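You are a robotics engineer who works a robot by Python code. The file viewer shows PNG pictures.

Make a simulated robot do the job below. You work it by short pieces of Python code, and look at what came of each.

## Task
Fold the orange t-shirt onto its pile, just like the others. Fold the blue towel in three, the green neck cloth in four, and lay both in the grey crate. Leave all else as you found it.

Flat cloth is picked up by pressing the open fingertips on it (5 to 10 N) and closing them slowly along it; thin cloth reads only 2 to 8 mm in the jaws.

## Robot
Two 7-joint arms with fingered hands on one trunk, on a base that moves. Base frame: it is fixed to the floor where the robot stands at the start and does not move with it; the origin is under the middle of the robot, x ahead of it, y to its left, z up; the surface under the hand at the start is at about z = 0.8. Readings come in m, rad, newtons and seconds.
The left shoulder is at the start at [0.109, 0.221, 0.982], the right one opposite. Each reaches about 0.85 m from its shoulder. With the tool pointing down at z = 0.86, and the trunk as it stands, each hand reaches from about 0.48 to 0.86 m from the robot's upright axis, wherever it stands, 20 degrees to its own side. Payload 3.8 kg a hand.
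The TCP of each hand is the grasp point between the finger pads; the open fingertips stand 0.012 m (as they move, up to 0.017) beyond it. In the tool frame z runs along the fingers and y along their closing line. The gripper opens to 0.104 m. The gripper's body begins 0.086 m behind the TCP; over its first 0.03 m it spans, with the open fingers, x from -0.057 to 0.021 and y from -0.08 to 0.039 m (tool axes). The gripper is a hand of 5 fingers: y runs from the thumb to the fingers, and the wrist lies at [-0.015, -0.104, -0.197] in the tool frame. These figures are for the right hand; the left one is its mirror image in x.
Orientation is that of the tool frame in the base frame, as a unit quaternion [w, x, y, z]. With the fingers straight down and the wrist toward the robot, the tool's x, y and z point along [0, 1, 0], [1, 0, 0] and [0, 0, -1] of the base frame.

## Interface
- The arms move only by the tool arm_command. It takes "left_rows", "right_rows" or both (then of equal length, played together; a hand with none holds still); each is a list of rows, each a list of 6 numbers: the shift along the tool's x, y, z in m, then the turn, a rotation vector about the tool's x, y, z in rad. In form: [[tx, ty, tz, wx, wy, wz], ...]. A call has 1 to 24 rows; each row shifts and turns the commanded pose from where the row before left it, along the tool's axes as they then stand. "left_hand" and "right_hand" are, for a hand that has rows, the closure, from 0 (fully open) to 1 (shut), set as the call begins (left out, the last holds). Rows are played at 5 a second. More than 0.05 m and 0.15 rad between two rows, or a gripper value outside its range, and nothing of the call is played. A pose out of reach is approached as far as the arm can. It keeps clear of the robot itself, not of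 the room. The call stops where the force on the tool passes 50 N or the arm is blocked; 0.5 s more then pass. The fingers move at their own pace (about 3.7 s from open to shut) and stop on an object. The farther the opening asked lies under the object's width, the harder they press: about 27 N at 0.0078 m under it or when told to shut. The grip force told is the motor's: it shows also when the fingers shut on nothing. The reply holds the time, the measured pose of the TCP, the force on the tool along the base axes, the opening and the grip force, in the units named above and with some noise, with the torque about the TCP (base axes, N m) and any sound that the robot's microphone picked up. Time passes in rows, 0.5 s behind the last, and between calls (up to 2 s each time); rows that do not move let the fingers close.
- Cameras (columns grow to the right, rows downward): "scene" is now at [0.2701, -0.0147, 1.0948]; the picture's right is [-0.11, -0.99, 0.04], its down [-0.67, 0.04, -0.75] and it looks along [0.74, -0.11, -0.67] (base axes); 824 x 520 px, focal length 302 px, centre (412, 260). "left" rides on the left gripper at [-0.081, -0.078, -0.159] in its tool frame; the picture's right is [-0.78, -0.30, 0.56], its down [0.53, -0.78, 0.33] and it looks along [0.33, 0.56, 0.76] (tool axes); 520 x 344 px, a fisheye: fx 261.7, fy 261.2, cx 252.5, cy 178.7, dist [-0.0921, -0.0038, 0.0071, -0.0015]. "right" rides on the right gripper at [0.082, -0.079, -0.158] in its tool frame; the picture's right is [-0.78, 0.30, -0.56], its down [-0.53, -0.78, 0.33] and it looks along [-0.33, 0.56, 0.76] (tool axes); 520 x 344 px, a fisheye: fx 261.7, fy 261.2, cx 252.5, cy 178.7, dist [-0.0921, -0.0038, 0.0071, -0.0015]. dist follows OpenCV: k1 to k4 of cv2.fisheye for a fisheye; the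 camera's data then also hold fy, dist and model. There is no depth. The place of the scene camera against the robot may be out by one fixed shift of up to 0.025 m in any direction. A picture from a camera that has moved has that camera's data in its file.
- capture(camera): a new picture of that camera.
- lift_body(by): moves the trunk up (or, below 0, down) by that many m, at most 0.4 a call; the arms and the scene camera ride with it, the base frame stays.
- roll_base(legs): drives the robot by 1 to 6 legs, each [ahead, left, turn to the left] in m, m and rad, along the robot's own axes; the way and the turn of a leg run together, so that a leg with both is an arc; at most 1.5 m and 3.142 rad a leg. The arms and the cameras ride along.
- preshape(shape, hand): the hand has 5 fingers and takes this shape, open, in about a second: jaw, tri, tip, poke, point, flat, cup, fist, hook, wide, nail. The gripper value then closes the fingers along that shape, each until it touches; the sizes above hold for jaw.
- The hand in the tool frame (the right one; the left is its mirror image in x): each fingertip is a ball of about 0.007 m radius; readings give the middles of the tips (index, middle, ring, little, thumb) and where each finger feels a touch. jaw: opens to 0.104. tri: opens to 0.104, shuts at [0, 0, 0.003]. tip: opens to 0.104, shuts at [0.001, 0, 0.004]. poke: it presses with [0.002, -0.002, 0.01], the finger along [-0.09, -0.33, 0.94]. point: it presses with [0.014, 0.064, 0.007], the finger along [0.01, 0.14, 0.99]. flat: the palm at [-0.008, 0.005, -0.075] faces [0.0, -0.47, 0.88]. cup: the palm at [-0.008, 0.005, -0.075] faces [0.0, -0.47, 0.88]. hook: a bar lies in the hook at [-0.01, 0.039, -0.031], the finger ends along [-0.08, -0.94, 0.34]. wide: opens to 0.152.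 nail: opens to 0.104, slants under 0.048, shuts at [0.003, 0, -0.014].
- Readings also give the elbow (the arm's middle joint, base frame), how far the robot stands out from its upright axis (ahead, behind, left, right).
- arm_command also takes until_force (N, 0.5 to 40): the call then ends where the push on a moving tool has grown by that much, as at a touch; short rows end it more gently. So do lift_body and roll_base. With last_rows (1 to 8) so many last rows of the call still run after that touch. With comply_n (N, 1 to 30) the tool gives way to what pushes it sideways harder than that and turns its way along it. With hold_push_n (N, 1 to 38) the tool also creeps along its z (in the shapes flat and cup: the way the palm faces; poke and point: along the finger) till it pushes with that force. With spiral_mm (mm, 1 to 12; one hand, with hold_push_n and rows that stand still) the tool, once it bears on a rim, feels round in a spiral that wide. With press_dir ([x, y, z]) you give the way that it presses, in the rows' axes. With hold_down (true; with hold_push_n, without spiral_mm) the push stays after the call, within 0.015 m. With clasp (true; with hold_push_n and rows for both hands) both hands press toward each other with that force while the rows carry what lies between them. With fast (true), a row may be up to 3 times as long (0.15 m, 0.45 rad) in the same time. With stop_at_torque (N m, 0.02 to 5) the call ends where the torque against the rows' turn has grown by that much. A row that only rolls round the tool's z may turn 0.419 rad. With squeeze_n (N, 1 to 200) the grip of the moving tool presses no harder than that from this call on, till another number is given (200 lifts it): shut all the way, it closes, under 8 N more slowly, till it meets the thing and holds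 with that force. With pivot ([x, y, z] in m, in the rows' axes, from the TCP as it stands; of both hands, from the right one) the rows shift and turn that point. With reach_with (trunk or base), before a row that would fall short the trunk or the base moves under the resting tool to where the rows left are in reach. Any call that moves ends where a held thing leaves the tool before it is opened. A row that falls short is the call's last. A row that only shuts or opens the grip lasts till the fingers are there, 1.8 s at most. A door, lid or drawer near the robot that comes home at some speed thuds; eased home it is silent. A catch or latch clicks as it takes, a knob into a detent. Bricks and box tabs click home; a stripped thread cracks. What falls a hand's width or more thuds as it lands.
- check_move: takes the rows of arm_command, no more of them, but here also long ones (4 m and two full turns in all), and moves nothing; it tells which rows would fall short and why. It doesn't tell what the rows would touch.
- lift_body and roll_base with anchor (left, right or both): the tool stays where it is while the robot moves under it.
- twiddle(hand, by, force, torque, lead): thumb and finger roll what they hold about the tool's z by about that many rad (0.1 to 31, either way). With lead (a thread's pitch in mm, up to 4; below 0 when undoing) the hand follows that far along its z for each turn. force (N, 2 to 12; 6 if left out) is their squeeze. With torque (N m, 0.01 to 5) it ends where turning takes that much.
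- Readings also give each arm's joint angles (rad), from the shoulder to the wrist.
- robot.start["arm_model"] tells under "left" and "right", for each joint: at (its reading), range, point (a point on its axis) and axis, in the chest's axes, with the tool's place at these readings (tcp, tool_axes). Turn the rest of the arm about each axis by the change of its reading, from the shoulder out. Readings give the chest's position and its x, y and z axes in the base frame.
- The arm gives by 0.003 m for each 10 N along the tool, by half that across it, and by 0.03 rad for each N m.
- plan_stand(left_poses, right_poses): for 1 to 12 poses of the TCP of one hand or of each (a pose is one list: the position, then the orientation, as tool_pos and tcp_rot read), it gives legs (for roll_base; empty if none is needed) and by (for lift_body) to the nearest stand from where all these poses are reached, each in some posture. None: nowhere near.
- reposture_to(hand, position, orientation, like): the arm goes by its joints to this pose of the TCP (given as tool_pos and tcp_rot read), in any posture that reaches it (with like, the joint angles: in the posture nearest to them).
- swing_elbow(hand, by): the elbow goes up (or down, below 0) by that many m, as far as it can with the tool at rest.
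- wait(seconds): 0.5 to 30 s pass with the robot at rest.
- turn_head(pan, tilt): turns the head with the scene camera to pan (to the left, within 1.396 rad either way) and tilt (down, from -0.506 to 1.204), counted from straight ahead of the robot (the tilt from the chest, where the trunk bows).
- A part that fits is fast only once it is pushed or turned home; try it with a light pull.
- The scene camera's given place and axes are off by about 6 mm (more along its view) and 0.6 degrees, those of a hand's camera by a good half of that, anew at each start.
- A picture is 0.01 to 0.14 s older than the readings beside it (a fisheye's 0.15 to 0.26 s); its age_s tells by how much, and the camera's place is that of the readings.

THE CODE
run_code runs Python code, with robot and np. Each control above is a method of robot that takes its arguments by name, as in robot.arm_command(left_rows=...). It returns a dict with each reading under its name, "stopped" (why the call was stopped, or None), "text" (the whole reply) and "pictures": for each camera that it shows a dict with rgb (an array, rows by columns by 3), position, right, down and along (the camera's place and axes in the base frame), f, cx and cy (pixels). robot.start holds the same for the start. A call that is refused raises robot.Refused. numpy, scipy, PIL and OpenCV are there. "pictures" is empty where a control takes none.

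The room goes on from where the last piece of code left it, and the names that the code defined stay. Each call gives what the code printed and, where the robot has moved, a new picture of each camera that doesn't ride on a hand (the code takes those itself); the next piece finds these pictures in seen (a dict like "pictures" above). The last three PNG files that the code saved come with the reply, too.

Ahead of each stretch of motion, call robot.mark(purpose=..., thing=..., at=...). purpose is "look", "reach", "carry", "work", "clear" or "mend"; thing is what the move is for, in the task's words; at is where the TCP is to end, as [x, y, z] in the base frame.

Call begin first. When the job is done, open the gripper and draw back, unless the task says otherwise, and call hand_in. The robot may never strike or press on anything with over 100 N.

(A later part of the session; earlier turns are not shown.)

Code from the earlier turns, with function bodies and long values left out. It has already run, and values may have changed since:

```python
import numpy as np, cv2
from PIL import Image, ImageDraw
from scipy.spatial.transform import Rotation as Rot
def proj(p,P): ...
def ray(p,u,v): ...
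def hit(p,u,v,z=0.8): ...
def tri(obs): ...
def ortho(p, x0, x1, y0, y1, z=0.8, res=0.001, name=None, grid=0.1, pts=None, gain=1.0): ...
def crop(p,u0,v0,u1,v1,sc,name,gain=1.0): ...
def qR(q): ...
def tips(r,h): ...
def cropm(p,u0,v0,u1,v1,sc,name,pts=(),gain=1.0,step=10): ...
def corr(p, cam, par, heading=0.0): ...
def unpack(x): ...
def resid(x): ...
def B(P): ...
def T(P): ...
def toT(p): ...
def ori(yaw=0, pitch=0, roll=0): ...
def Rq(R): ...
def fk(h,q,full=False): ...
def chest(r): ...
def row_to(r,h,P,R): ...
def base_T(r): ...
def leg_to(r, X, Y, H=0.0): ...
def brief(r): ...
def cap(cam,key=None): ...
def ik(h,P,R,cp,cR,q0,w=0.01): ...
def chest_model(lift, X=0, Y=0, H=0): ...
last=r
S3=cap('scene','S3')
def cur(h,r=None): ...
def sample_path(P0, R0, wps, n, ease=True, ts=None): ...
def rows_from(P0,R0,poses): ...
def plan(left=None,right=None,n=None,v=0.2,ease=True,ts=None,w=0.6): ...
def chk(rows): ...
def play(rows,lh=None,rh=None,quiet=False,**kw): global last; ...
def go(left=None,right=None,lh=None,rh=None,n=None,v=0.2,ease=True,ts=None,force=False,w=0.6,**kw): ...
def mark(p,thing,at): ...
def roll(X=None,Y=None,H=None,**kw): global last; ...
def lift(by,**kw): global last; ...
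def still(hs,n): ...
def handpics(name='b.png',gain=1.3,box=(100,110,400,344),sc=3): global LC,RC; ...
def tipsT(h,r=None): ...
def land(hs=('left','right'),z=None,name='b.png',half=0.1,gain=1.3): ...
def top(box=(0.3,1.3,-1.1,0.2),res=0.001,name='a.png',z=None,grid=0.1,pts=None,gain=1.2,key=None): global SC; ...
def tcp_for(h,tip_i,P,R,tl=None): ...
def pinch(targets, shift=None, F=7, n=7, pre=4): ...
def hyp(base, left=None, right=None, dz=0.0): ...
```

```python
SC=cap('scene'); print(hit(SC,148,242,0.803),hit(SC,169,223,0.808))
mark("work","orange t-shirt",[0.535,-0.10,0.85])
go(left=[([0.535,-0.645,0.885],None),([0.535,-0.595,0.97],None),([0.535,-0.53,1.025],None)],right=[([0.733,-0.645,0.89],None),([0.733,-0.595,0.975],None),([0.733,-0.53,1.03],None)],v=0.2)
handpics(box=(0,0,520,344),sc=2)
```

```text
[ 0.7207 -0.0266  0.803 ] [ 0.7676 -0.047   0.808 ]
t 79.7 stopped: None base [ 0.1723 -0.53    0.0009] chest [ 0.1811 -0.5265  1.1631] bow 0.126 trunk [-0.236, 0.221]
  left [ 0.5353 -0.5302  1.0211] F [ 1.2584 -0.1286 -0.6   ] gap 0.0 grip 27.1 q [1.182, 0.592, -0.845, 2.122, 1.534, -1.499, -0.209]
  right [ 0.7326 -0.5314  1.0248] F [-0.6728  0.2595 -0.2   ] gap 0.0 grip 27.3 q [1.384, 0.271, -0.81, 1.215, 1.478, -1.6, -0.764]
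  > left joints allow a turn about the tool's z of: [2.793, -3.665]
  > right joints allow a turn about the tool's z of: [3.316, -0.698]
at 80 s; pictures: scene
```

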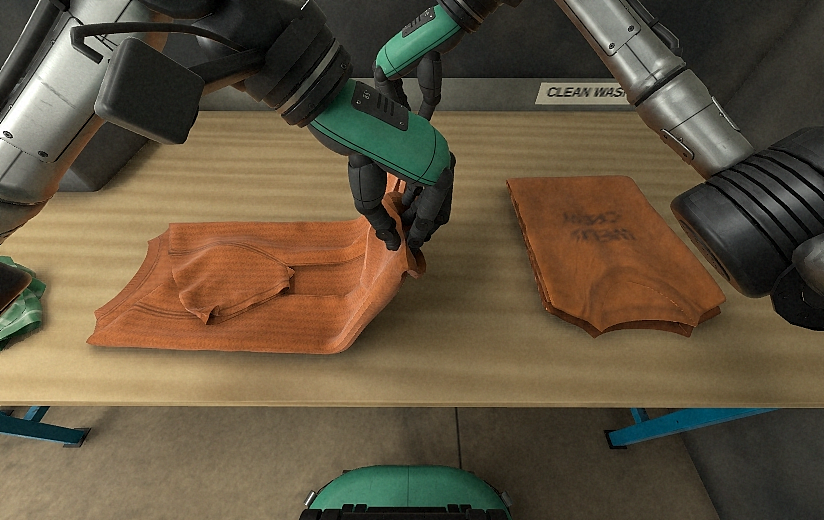

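```python
roll(Y=-0.215,H=0,X=0.172)
go(left=[([0.537,-0.155,0.965],None),([0.538,-0.108,0.885],None)],right=[([0.732,-0.155,0.968],None),([0.731,-0.108,0.888],None)],v=0.18)
_=top(box=(0.35,1.0,-0.6,0.25),z=0.812,res=0.0008,grid=0.05)
handpics(box=(40,40,400,344),sc=2)
```

```text
t 82.3 stopped: None base [ 0.1778 -0.2087  0.0029] chest [ 0.1812 -0.212   1.1633] bow 0.126 trunk [-0.236, 0.221]
  left [ 0.5354 -0.2159  1.0206] F [ 1.1068 -0.3674 -0.2   ] gap 0.0 grip 26.8 q [1.18, 0.592, -0.845, 2.122, 1.534, -1.499, -0.209]
  right [ 0.7328 -0.2173  1.0246] F [-0.7486  0.1401 -0.3   ] gap 0.0 grip 26.8 q [1.384, 0.271, -0.81, 1.213, 1.478, -1.6, -0.764]
t 84.1 stopped: None base [ 0.1778 -0.2088  0.0029] chest [ 0.1811 -0.2103  1.1632] bow 0.126 trunk [-0.236, 0.221]
  left [ 0.5382 -0.1064  0.8847] F [ 0.434  -0.1079  0.    ] gap 0.0 grip 27.2 q [0.747, 0.993, -0.771, 2.178, 1.538, -1.251, -0.649]
  right [ 0.731  -0.1066  0.8882] F [-0.1516 -0.2388  0.1   ] gap 0.0 grip 27.4 q [1.241, 0.019, -0.942, 0.981, 1.314, -1.325, -0.845]
  > left joints allow a turn about the tool's z of: [2.967, -1.047]
  > right joints allow a turn about the tool's z of: [2.443, -0.349]
at 85 s; pictures: scene, a.png, b.png
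```

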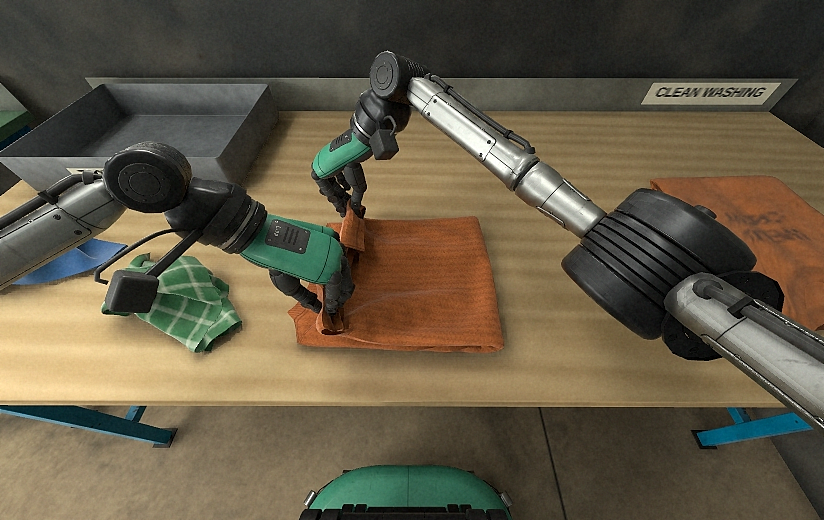

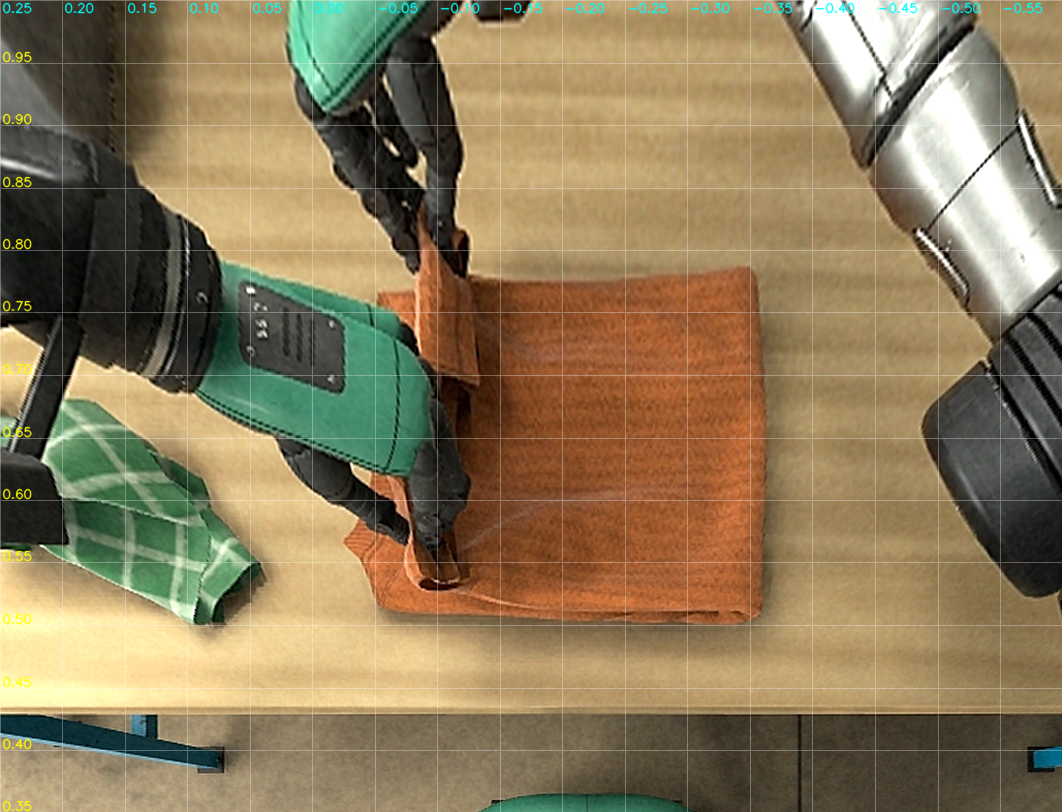

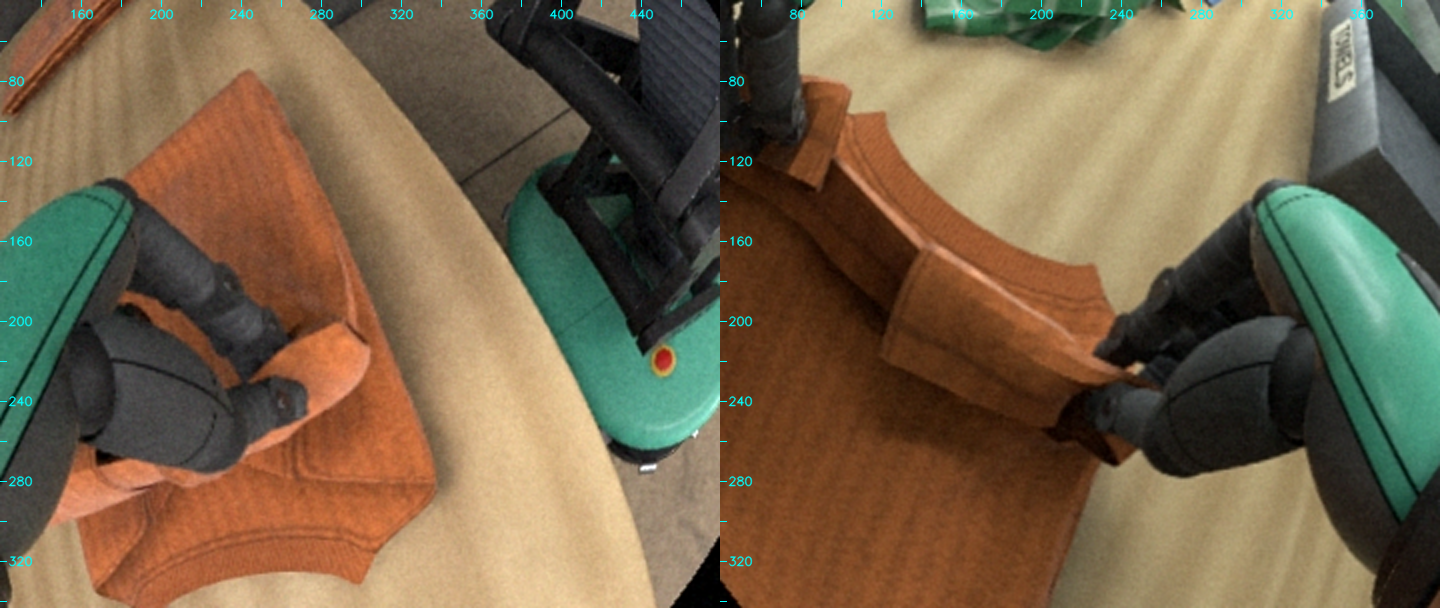

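```python
go(left=[([0.536,-0.096,0.85],ori(-90,0))],right=[([0.735,-0.096,0.853],ori(90,0))],n=3,quiet=True)
mark("clear","orange t-shirt",[0.536,-0.094,0.85])
go(left=[([0.536,-0.094,0.85],ori(-90,-15))],right=[([0.735,-0.094,0.853],ori(90,15))],n=7,lh=0.58,rh=0.58)
_=top(box=(0.35,1.0,-0.6,0.25),z=0.82,res=0.0008,grid=0.05)
handpics(box=(40,40,400,344),sc=2)
print(tipsT('left'),tipsT('right'))
```

```text
t 87.4 stopped: None base [ 0.1778 -0.2088  0.0029] chest [ 0.1807 -0.2108  1.164 ] bow 0.125 trunk [-0.236, 0.221]
  left [ 0.5362 -0.0943  0.849 ] F [-0.0218  0.0976 -0.1   ] gap 0.0446 grip 0.1 q [0.826, 0.888, -0.918, 2.152, 1.29, -1.433, -0.524]
  right [ 0.7361 -0.0943  0.8532] F [-0.0976 -0.0218  0.    ] gap 0.044 grip 0.0 q [1.108, 0.049, -0.871, 0.937, 1.482, -1.152, -1.077]
  > left joints allow a turn about the tool's z of: [2.967, -1.571]
  > right joints allow a turn about the tool's z of: [2.793, -0.349]
[[ 0.5292 -0.1217  0.8371]
 [ 0.5471 -0.1221  0.8382]
 [ 0.5644 -0.1225  0.8415]
 [ 0.5793 -0.1282  0.8524]
 [ 0.5362 -0.0642  0.8529]] [[ 0.7305 -0.0655  0.8567]
 [ 0.7469 -0.0649  0.8565]
 [ 0.7633 -0.0666  0.8601]
 [ 0.7781 -0.0677  0.8727]
 [ 0.7361 -0.1226  0.8419]]
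at 88 s; pictures: scene, a.png, b.png
```

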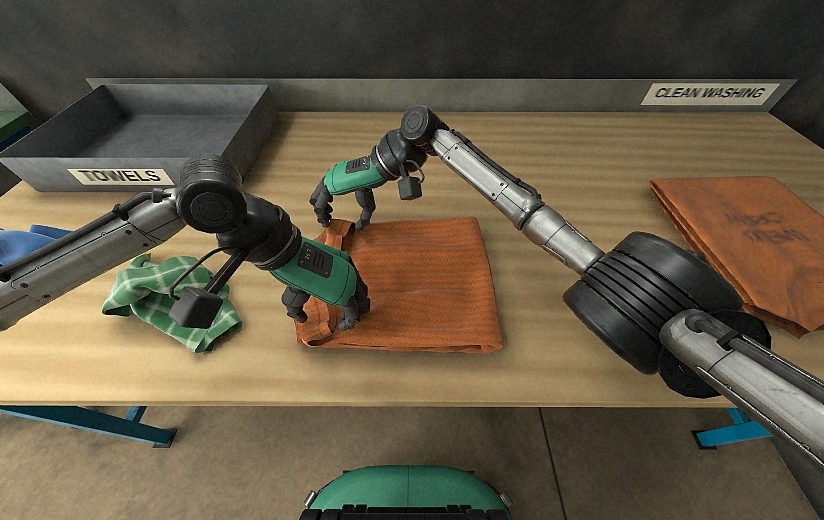

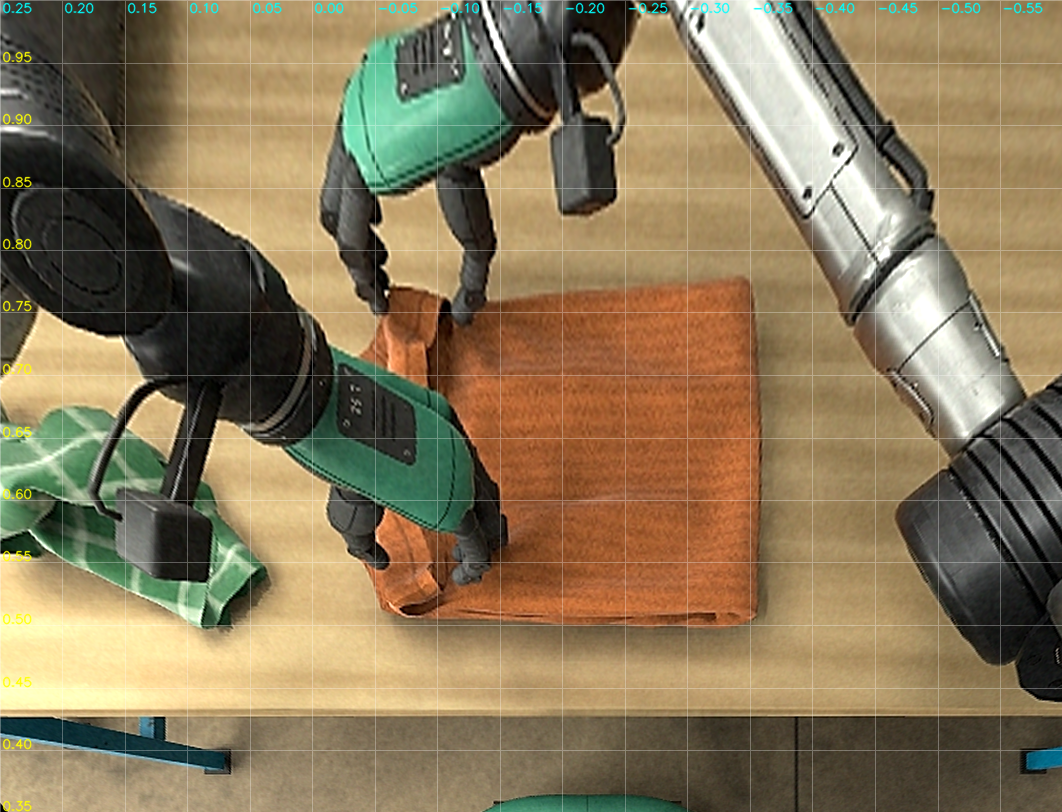

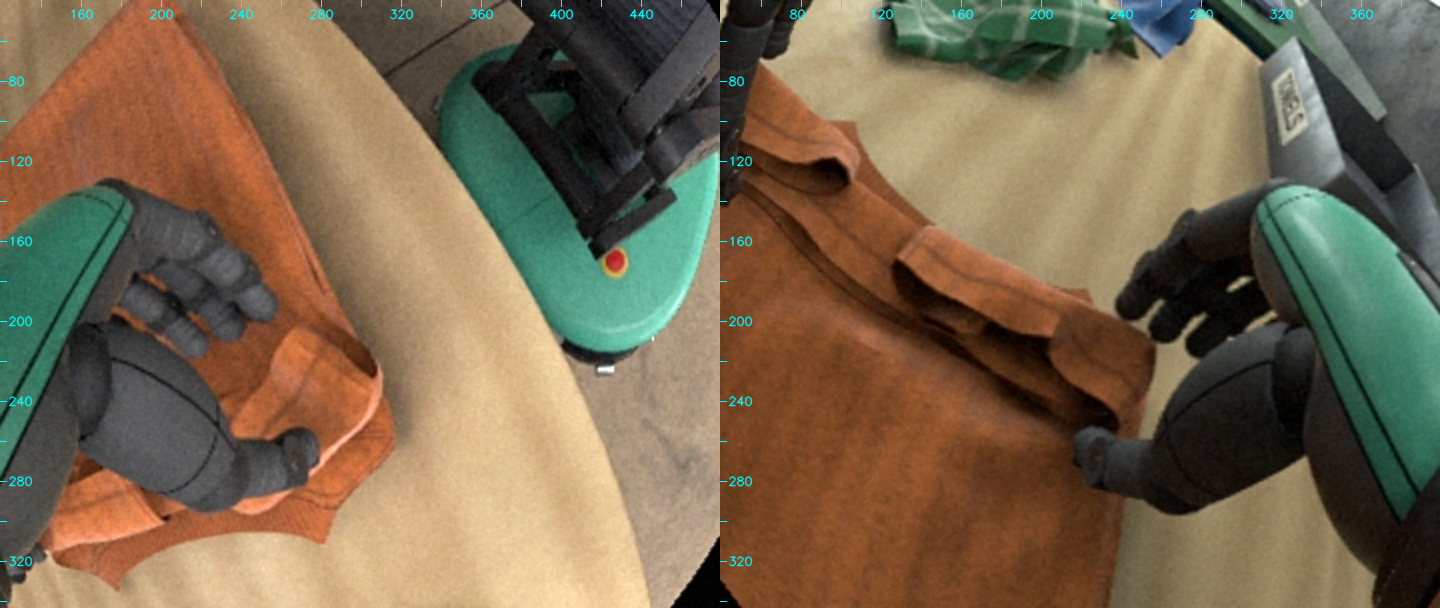

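```python
mark("work","orange t-shirt",[0.55,0.025,0.875])
go(left=[([0.542,-0.07,0.846],ori(-90,-18)),([0.548,0.0,0.846],ori(-90,-22)),([0.55,0.025,0.875],ori(-90,-22))],
   right=[([0.728,-0.07,0.848],ori(88,18)),([0.72,0.0,0.849],ori(84,22)),([0.717,0.025,0.878],ori(82,22))],n=12,ts=[0.25,0.75,1.0],ease=False)
_=top(box=(0.35,1.0,-0.6,0.25),z=0.82,res=0.0008,grid=0.05)
handpics(box=(40,40,400,344),sc=2)
```

```text
t 90.5 stopped: None base [ 0.1778 -0.2088  0.0029] chest [ 0.1813 -0.2103  1.163 ] bow 0.126 trunk [-0.236, 0.221]
  left [0.5493 0.0257 0.8762] F [ 0.   0.  -0.2] gap 0.0446 grip 0.0 q [0.834, 1.168, -0.805, 2.14, 1.461, -1.494, -0.735]
  right [0.7159 0.0251 0.8772] F [0.922  0.0011 0.5   ] gap 0.044 grip 0.1 q [1.246, -0.051, -1.236, 0.934, 1.702, -0.733, -0.855]
  > left joints allow a turn about the tool's z of: [2.793, -1.222]
  > right joints allow a turn about the tool's z of: [0.175, -0.349]
at 91 s; pictures: scene, a.png, b.png
```

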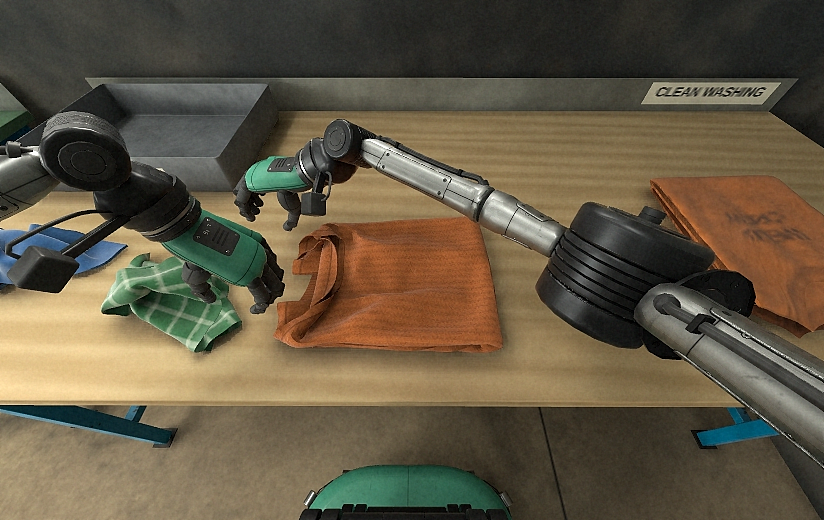

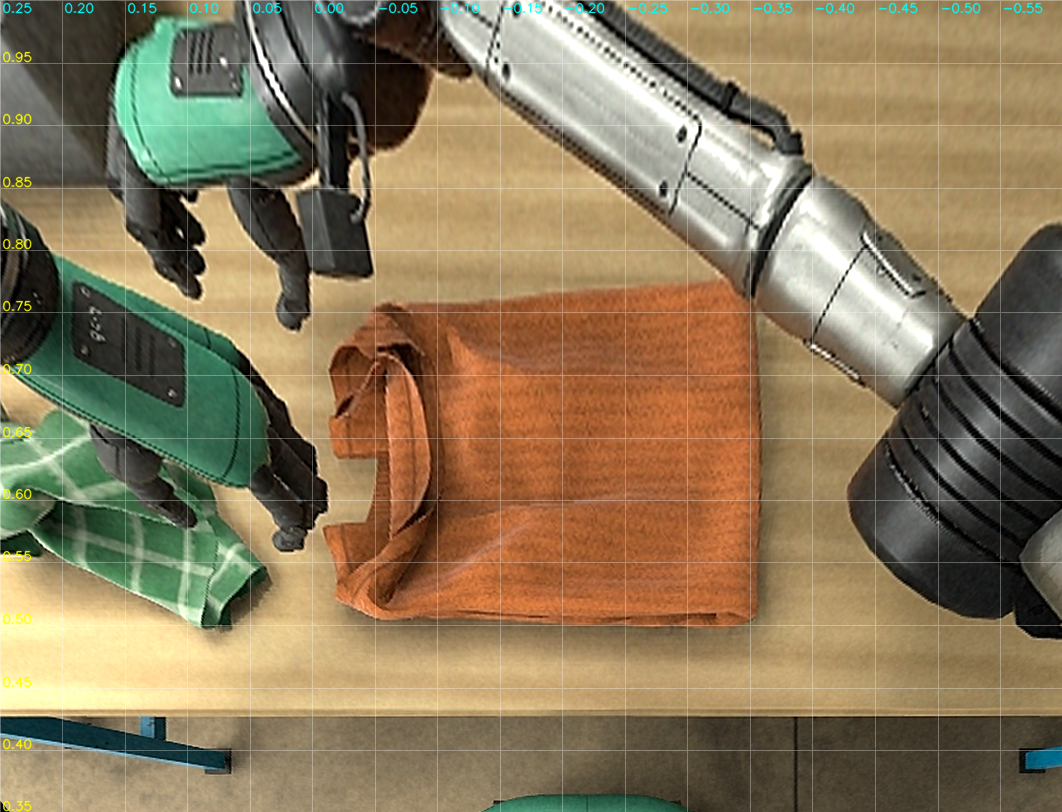

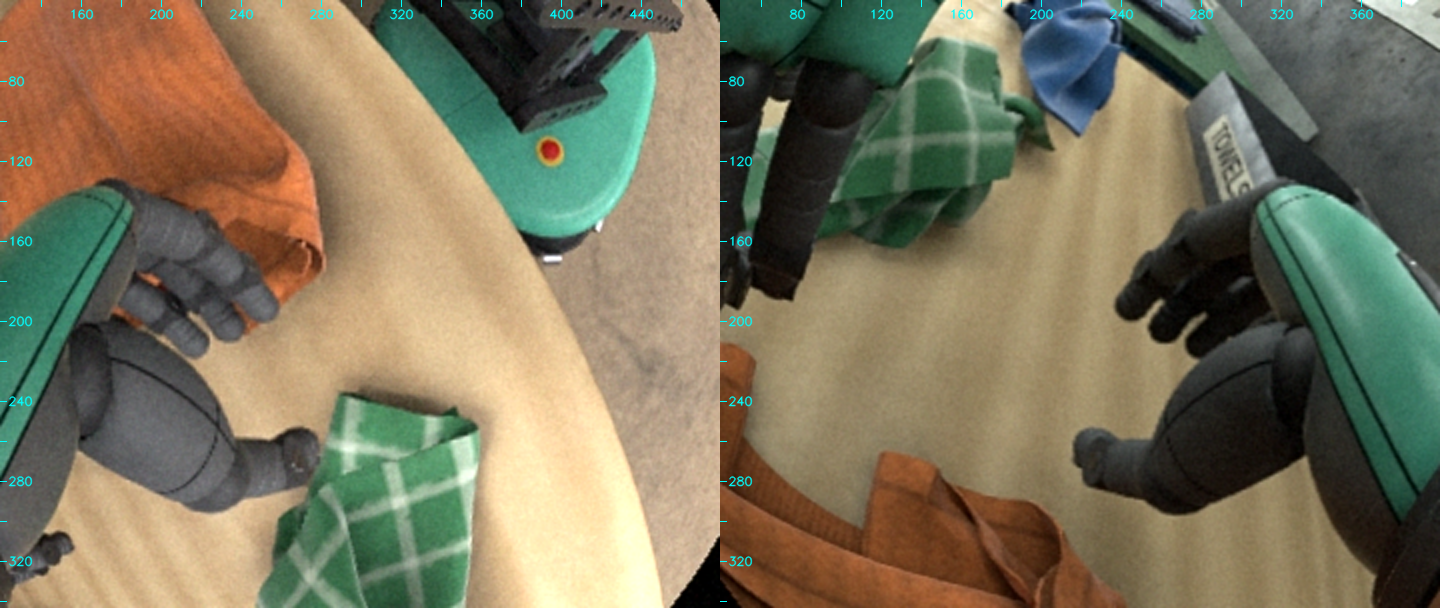

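```python
cropm(SC,260,205,400,365,6,'a.png',gain=1.3)
a=cropm(RC,0,200,260,344,4,None,gain=1.6)
Image.fromarray(a).save('b.png')
```

```text
at 91 s; pictures: a.png, b.png
```

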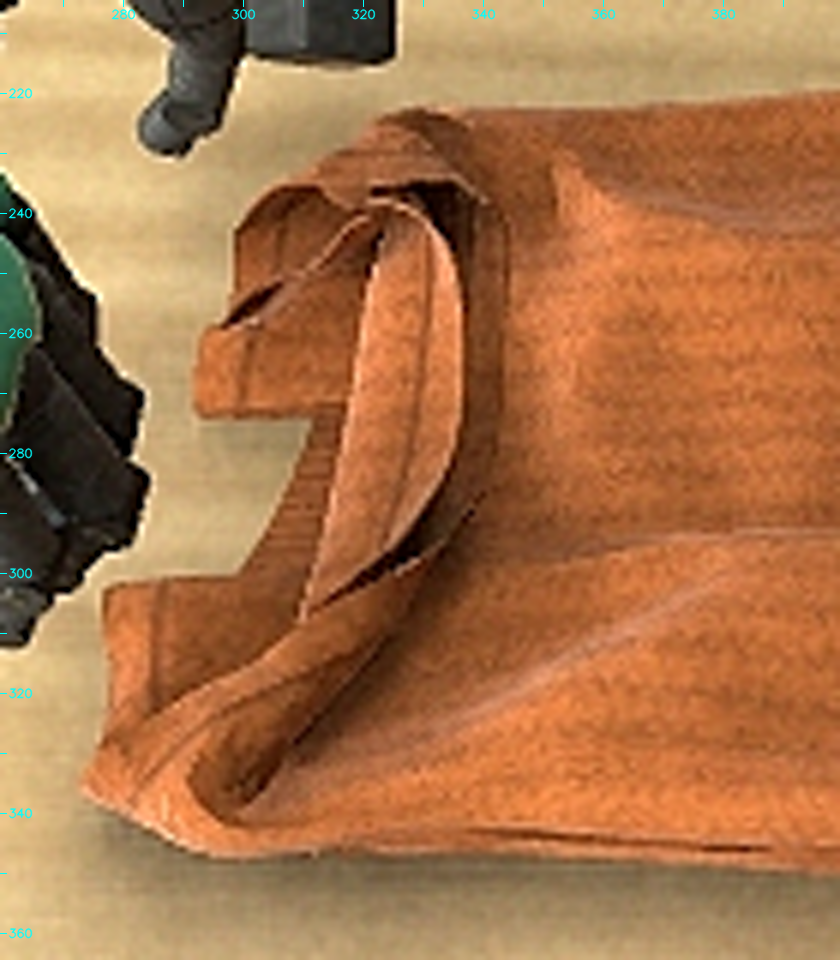

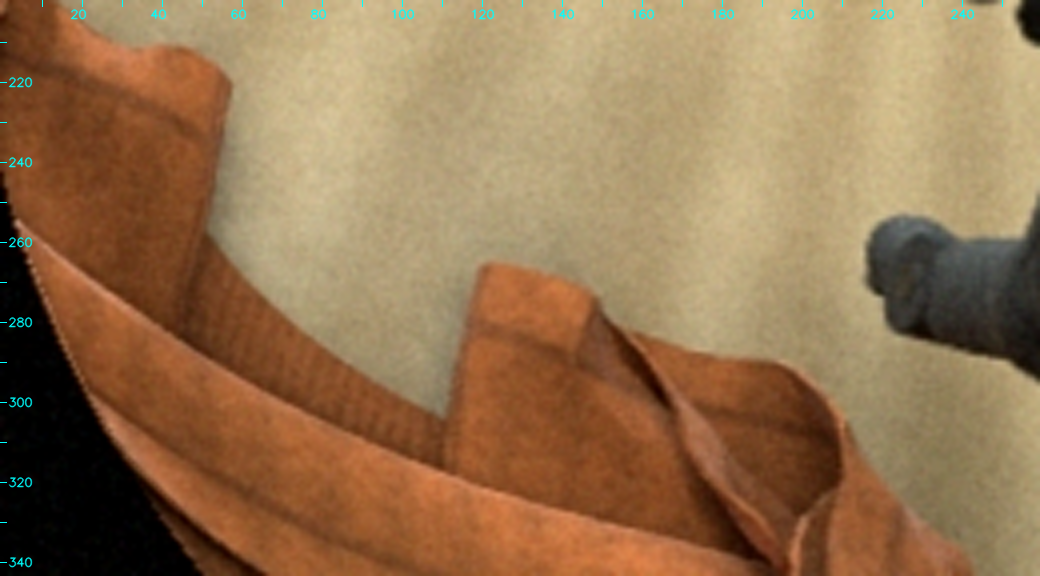

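```python
mark("mend","orange t-shirt",[0.635,0.03,0.87])
go(left=[([0.59,-0.04,0.895],ori(-90,-20)),([0.632,-0.105,0.865],ori(-90,-20)),([0.635,-0.105,0.841],ori(-90,-20)),([0.635,-0.05,0.839],ori(-90,-22)),([0.635,0.005,0.835],ori(-90,-22)),([0.635,0.03,0.87],ori(-90,-22))],
   right=[([0.76,-0.15,0.92],ori(85,12)),([0.76,-0.30,0.92],ori(90,8)),([0.755,-0.33,0.915],ori(90,8)),([0.755,-0.34,0.91],ori(90,8)),([0.755,-0.34,0.91],ori(90,8)),([0.755,-0.34,0.91],ori(90,8))],n=22,ts=[0.2,0.38,0.48,0.68,0.87,1.0],ease=False)
_=top(box=(0.35,1.0,-0.6,0.25),z=0.82,res=0.0008,grid=0.05)
handpics(box=(40,40,400,344),sc=2)
```

```text
t 95.5 stopped: None base [ 0.1778 -0.2088  0.0029] chest [ 0.1813 -0.2105  1.1632] bow 0.126 trunk [-0.236, 0.221]
  left [0.6347 0.0294 0.8697] F [ 0.0976  0.0218 -0.1   ] gap 0.0446 grip 0.0 q [0.991, 0.939, -0.874, 1.785, 1.401, -1.573, -0.881]
  right [ 0.7544 -0.3401  0.9088] F [ 0.1516  0.2388 -0.2   ] gap 0.0438 grip 0.0 q [1.325, 0.63, -1.121, 1.141, 1.932, -1.323, -1.21]
  > left joints allow a turn about the tool's z of: [2.443, -2.094]
  > right joints allow a turn about the tool's z of: [4.014, -0.698]
at 96 s; pictures: scene, a.png, b.png
```

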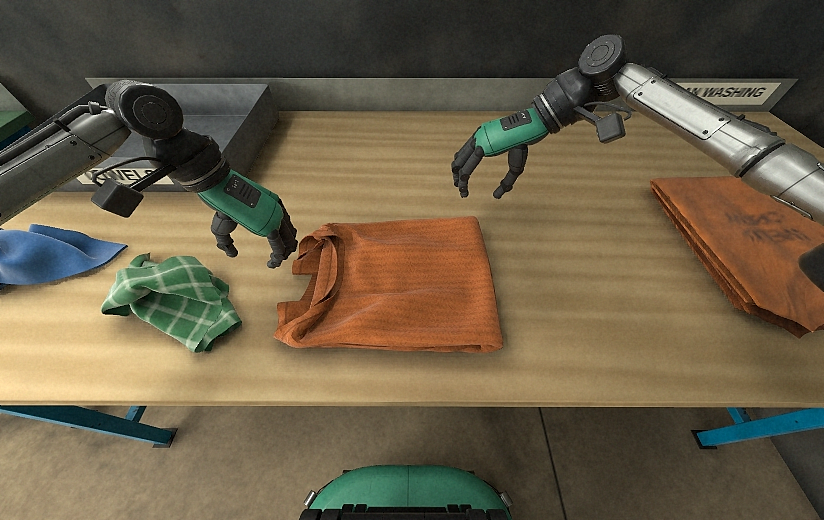

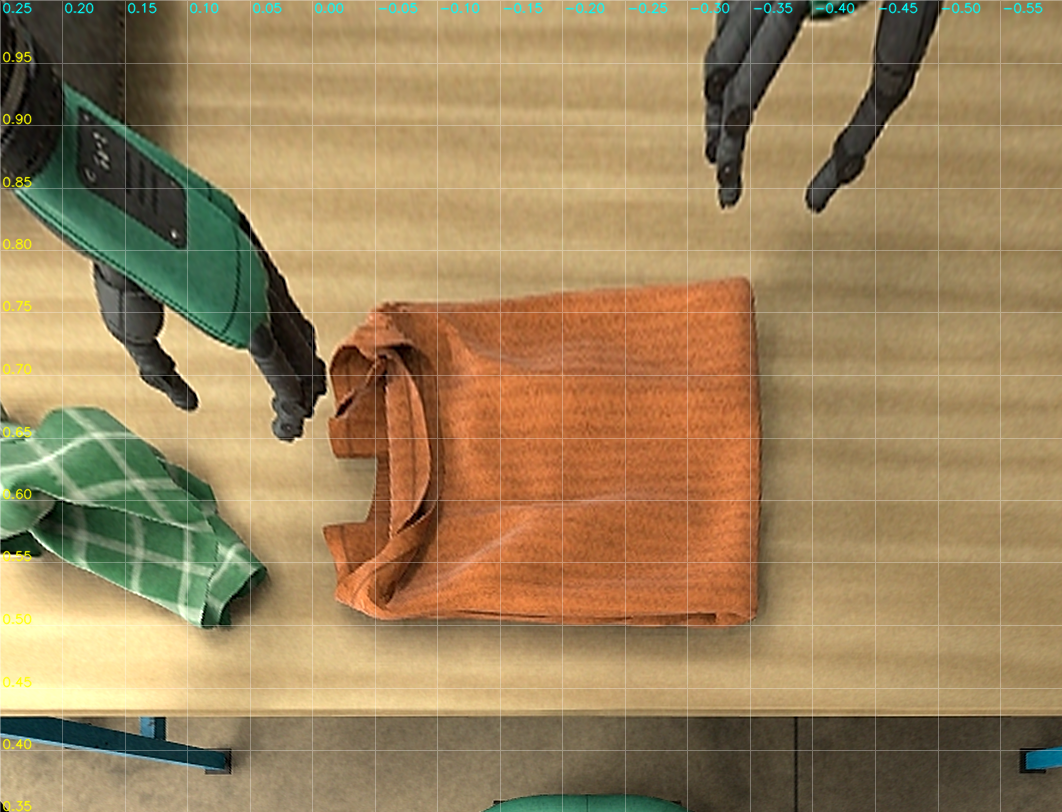

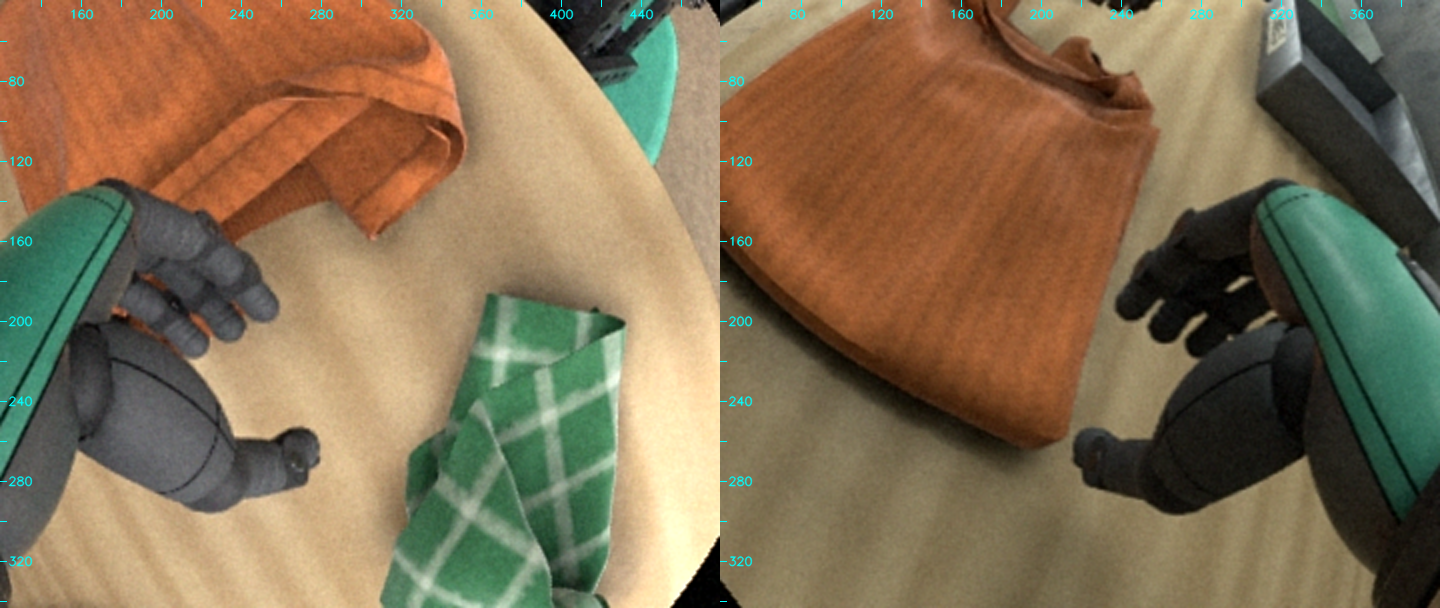

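```python
def pre_roll(base,w):
    # pose now, so that after rolling to base=(X,Y,Hdeg) the hand is at w
    b=base_T(last); Q=Rot.from_euler('z',b[2])*Rot.from_euler('z',base[2],degrees=True).inv()
    return (np.array([b[0],b[1],0])+Q.apply(np.array(w[0])-[base[0],base[1],0]),Q*w[1])
for base in((0.17,-0.58,25),(0.17,-0.62,30),(0.18,-0.55,20)):
  for yl in(70,80,90):
    print(base,yl,hyp(base,left=[([0.56,-0.2,0.92],ori(10)),([0.54,-0.335,0.89],ori(yl,10)),([0.54,-0.335,0.82],ori(yl,10)),([0.54,-0.32,1.02],ori(yl,10))],right=[([0.76,-0.4,0.92],ori(80)),([0.745,-0.335,0.89],ori(95,10)),([0.745,-0.335,0.82],ori(95,10)),([0.745,-0.32,1.02],ori(95,10))])[:260])
```

```text
(0.17, -0.58, 25) 70 every row is in reach
(0.17, -0.58, 25) 80 every row is in reach
(0.17, -0.58, 25) 90 every row is in reach
(0.17, -0.62, 30) 70 every row is in reach
(0.17, -0.62, 30) 80 every row is in reach
(0.17, -0.62, 30) 90 every row is in reach
(0.18, -0.55, 20) 70 every row is in reach
(0.18, -0.55, 20) 80 every row is in reach
(0.18, -0.55, 20) 90 every row is in reach
at 96 s; pictures: scene
```

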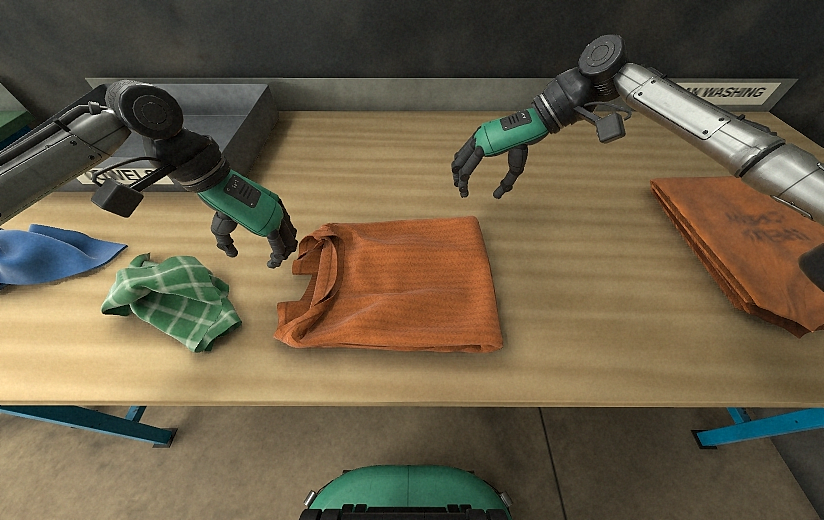

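```python
base=(0.17,-0.58,25)
OL=ori(82,9,-8);OR=ori(96,9,8)
wl=([0.537,-0.338,0.885],OL);wr=([0.748,-0.336,0.888],OR)
a=pre_roll(base,wl);b=pre_roll(base,wr);print(a[0],b[0])
mark("reach","orange t-shirt",[0.537,-0.338,0.83])
go(left=[([0.63,-0.02,0.91],ori(-30,-8,0)),a],right=[([0.79,-0.29,0.90],ori(80,9,5)),b],lh=0.48,rh=0.48,v=0.2,w=0.74)
roll(base[0],base[1],np.radians(base[2]))
go(left=[([0.537,-0.338,0.845],OL)],right=[([0.748,-0.336,0.848],OR)],v=0.12)
land(half=0.1,z=0.812)
```

```text
[ 0.6125 -0.1433  0.885 ] [ 0.8049 -0.2301  0.888 ]
t 100.6 stopped: None base [ 0.1778 -0.2088  0.0029] chest [ 0.1811 -0.2108  1.1642] bow 0.125 trunk [-0.236, 0.221]
  left [ 0.613  -0.1433  0.885 ] F [ 0.4994 -0.4007  0.2   ] gap 0.0533 grip 0.0 q [1.63, 0.368, -1.808, 1.998, 0.894, -2.012, 2.628]
  right [ 0.8056 -0.2304  0.8889] F [ 0.163 -0.271  0.3  ] gap 0.0522 grip 0.1 q [1.379, 0.305, -1.194, 0.827, 1.869, -1.108, -0.915]
  > left joints allow a turn about the tool's z of: [2.094, -0.349]
  > right joints allow a turn about the tool's z of: [2.443, -0.175]
t 103.8 stopped: None base [ 0.1636 -0.5805  0.4329] chest [ 0.1717 -0.5797  1.1642] bow 0.125 trunk [-0.236, 0.22]
  left [ 0.5346 -0.3368  0.8854] F [ 0.1952  0.0436 -0.1   ] gap 0.0533 grip 0.1 q [1.628, 0.368, -1.805, 1.998, 0.894, -2.014, 2.627]
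  right [ 0.7463 -0.3343  0.8888] F [ 0.3904  0.0873 -0.2   ] gap 0.0522 grip 0.1 q [1.379, 0.305, -1.194, 0.826, 1.869, -1.108, -0.915]
t 104.6 stopped: None base [ 0.1635 -0.5802  0.4329] chest [ 0.1719 -0.5783  1.1636] bow 0.126 trunk [-0.236, 0.22]
  left [ 0.5373 -0.3372  0.8442] F [ 0.1412 -0.1734  0.1   ] gap 0.0533 grip 0.1 q [1.62, 0.321, -1.915, 1.936, 0.878, -1.923, 2.686]
  right [ 0.7481 -0.3351  0.8476] F [ 0.6613  0.2503 -0.4   ] gap 0.0522 grip 0.0 q [1.326, 0.264, -1.189, 0.733, 1.878, -1.08, -1.009]
  > left joints allow a turn about the tool's z of: [2.094, -0.349]
  > right joints allow a turn about the tool's z of: [2.443, -0.175]
at 105 s; pictures: scene, b.png
```

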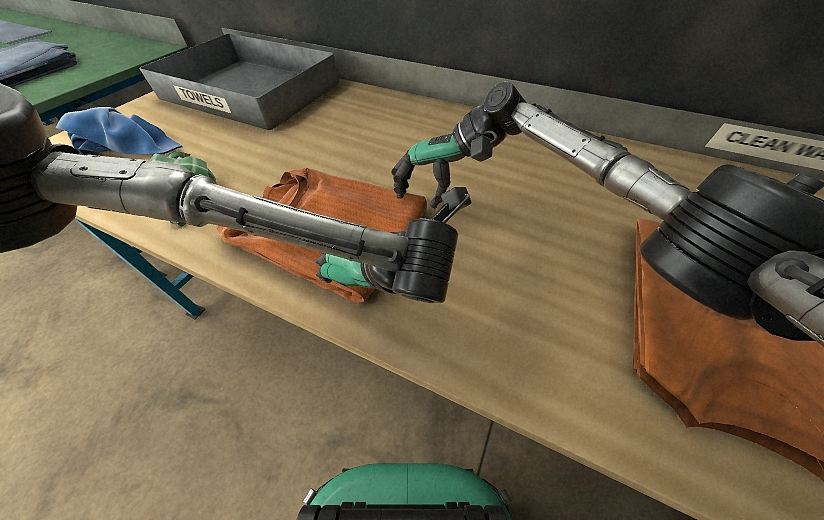

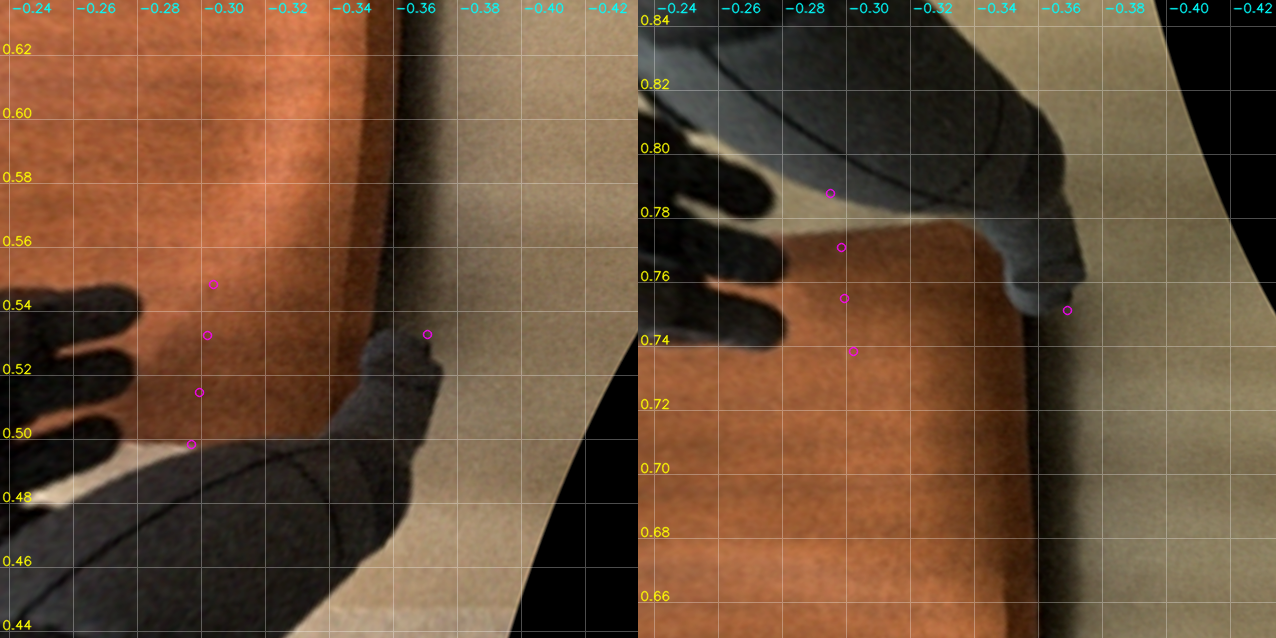

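```python
pinch({'left':([0.536,-0.331,0.820],None),'right':([0.748,-0.330,0.825],None)},n=11,F=7)
print(last['left_fingertips'],last['right_fingertips'])
handpics(box=(100,110,400,344),sc=3)
```

```text
{'left': (array([ 0.5367, -0.3312,  0.8154]), 8.7), 'right': (array([ 0.7462, -0.3287,  0.8214]), 9.1)} None
t 110.6 stopped: None base [ 0.1635 -0.5802  0.4329] chest [ 0.1702 -0.5788  1.1635] bow 0.125 trunk [-0.236, 0.22]
  left [ 0.5372 -0.3295  0.8163] F [0.93   2.2572 8.1   ] gap 0.0019 grip 27.3 q [1.571, 0.325, -1.953, 1.892, 0.819, -1.881, 2.688]
  right [ 0.7458 -0.3279  0.8226] F [-0.2078  1.3881  7.3   ] gap 0.0056 grip 27.4 q [1.302, 0.185, -1.164, 0.6, 1.874, -1.075, -1.101]
  > left joints allow a turn about the tool's z of: [2.094, -0.349]
  > right joints allow a turn about the tool's z of: [2.443, 0.0]
[[-0.0064, 0.0085, 0.0065], [0.0109, 0.013, 0.0028], [0.0271, 0.0102, -0.0001], [0.0431, 0.0044, -0.0119], [-0.0003, -0.0092, 0.0018]] [[0.0059, 0.0113, 0.0043], [-0.0089, 0.0134, 0.0022], [-0.0275, 0.0071, 0.0006], [-0.0426, 0.0077, -0.0126], [0.0011, -0.0119, 0.002]]
at 111 s; pictures: scene, b.png
```

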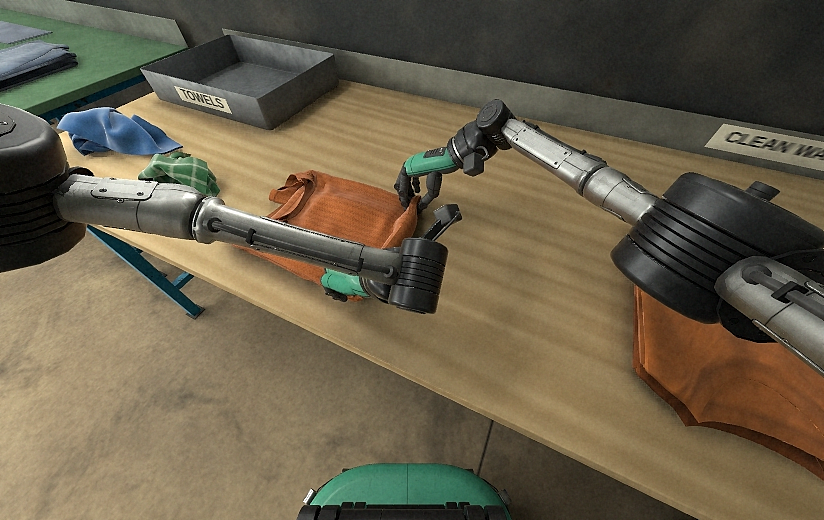

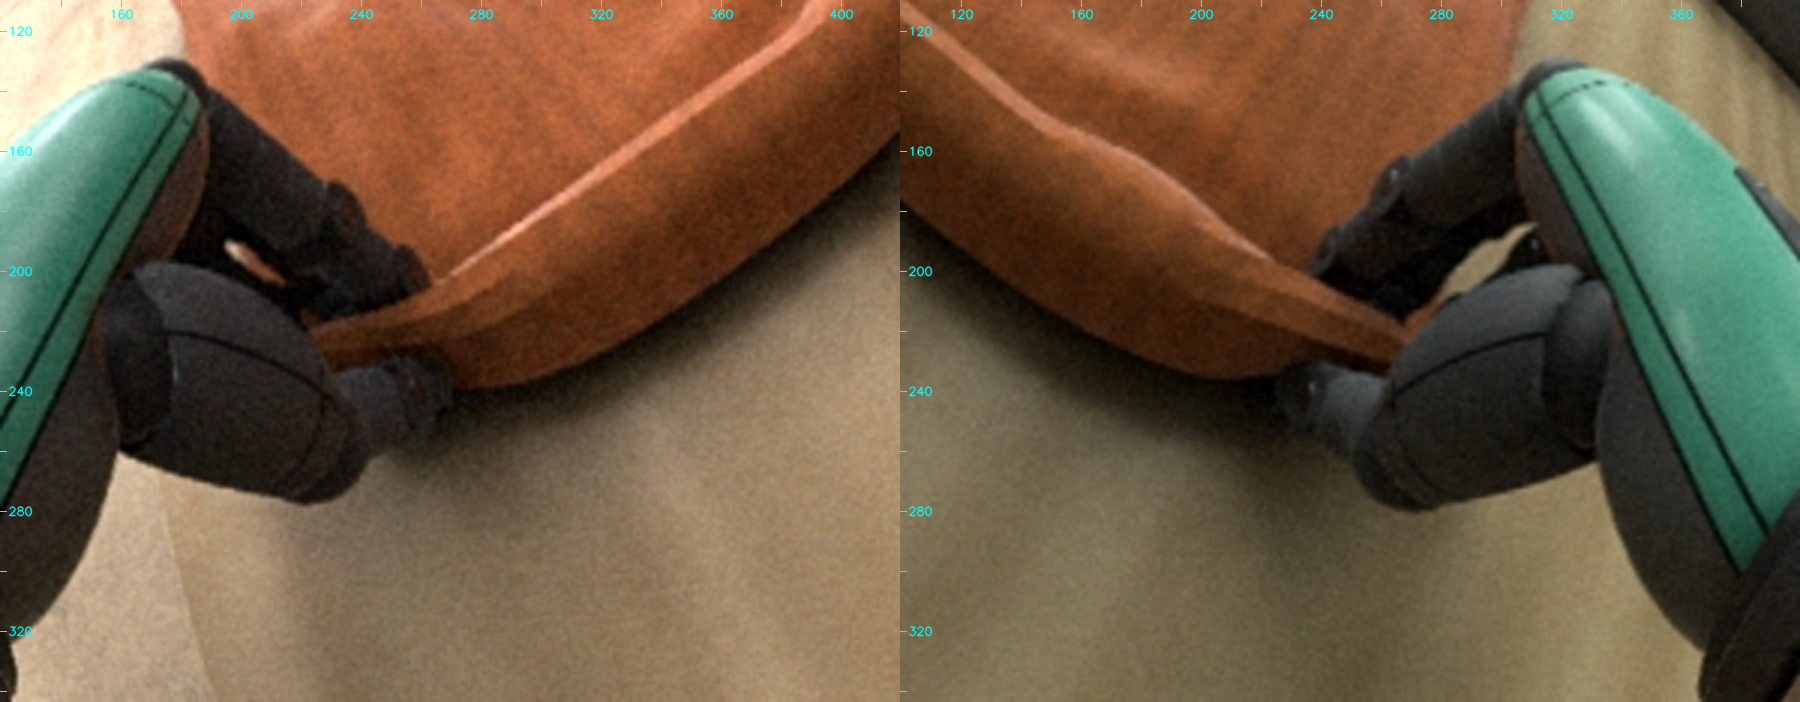

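```python
mark("carry","orange t-shirt",[0.537,-0.40,1.21])
go(left=[([0.537,-0.335,0.88],ori(82,12,-8)),([0.537,-0.40,1.01],ori(80,20,-8))],right=[([0.746,-0.334,0.886],ori(96,12,8)),([0.746,-0.40,1.016],ori(94,20,8))],v=0.16)
lift(0.2)
handpics(box=(40,40,400,344),sc=2)
```

```text
t 113.0 stopped: None base [ 0.1635 -0.5802  0.4329] chest [ 0.1719 -0.5784  1.1636] bow 0.126 trunk [-0.236, 0.22]
  left [ 0.5378 -0.3985  1.0069] F [ 0.6728 -0.2595 -0.4   ] gap 0.0011 grip 26.7 q [2.306, -0.023, -1.988, 1.939, 1.527, -1.864, 2.745]
  right [ 0.7466 -0.3995  1.0123] F [ 0.1194 -0.0758 -0.5   ] gap 0.0045 grip 26.5 q [1.384, 0.639, -1.037, 1.241, 1.976, -1.14, -0.77]
  > left joints allow a turn about the tool's z of: [5.411, -0.349]
  > right joints allow a turn about the tool's z of: [3.142, -0.698]
t 115.9 stopped: None base [ 0.1635 -0.5803  0.4329] chest [ 0.1389 -0.594   1.3666] bow 0.002 trunk [-0.436, 0.02]
  left [ 0.5373 -0.3994  1.2055] F [ 0.651  -0.1619 -0.3   ] gap 0.0011 grip 26.9 q [1.946, 0.056, -1.895, 1.84, 1.279, -2.007, 2.625]
  right [ 0.7471 -0.3993  1.2102] F [ 0.0976  0.0218 -0.7   ] gap 0.0045 grip 26.5 q [1.107, 0.316, -0.499, 0.979, 1.496, -1.422, -0.853]
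at 116 s; pictures: scene, b.png
```

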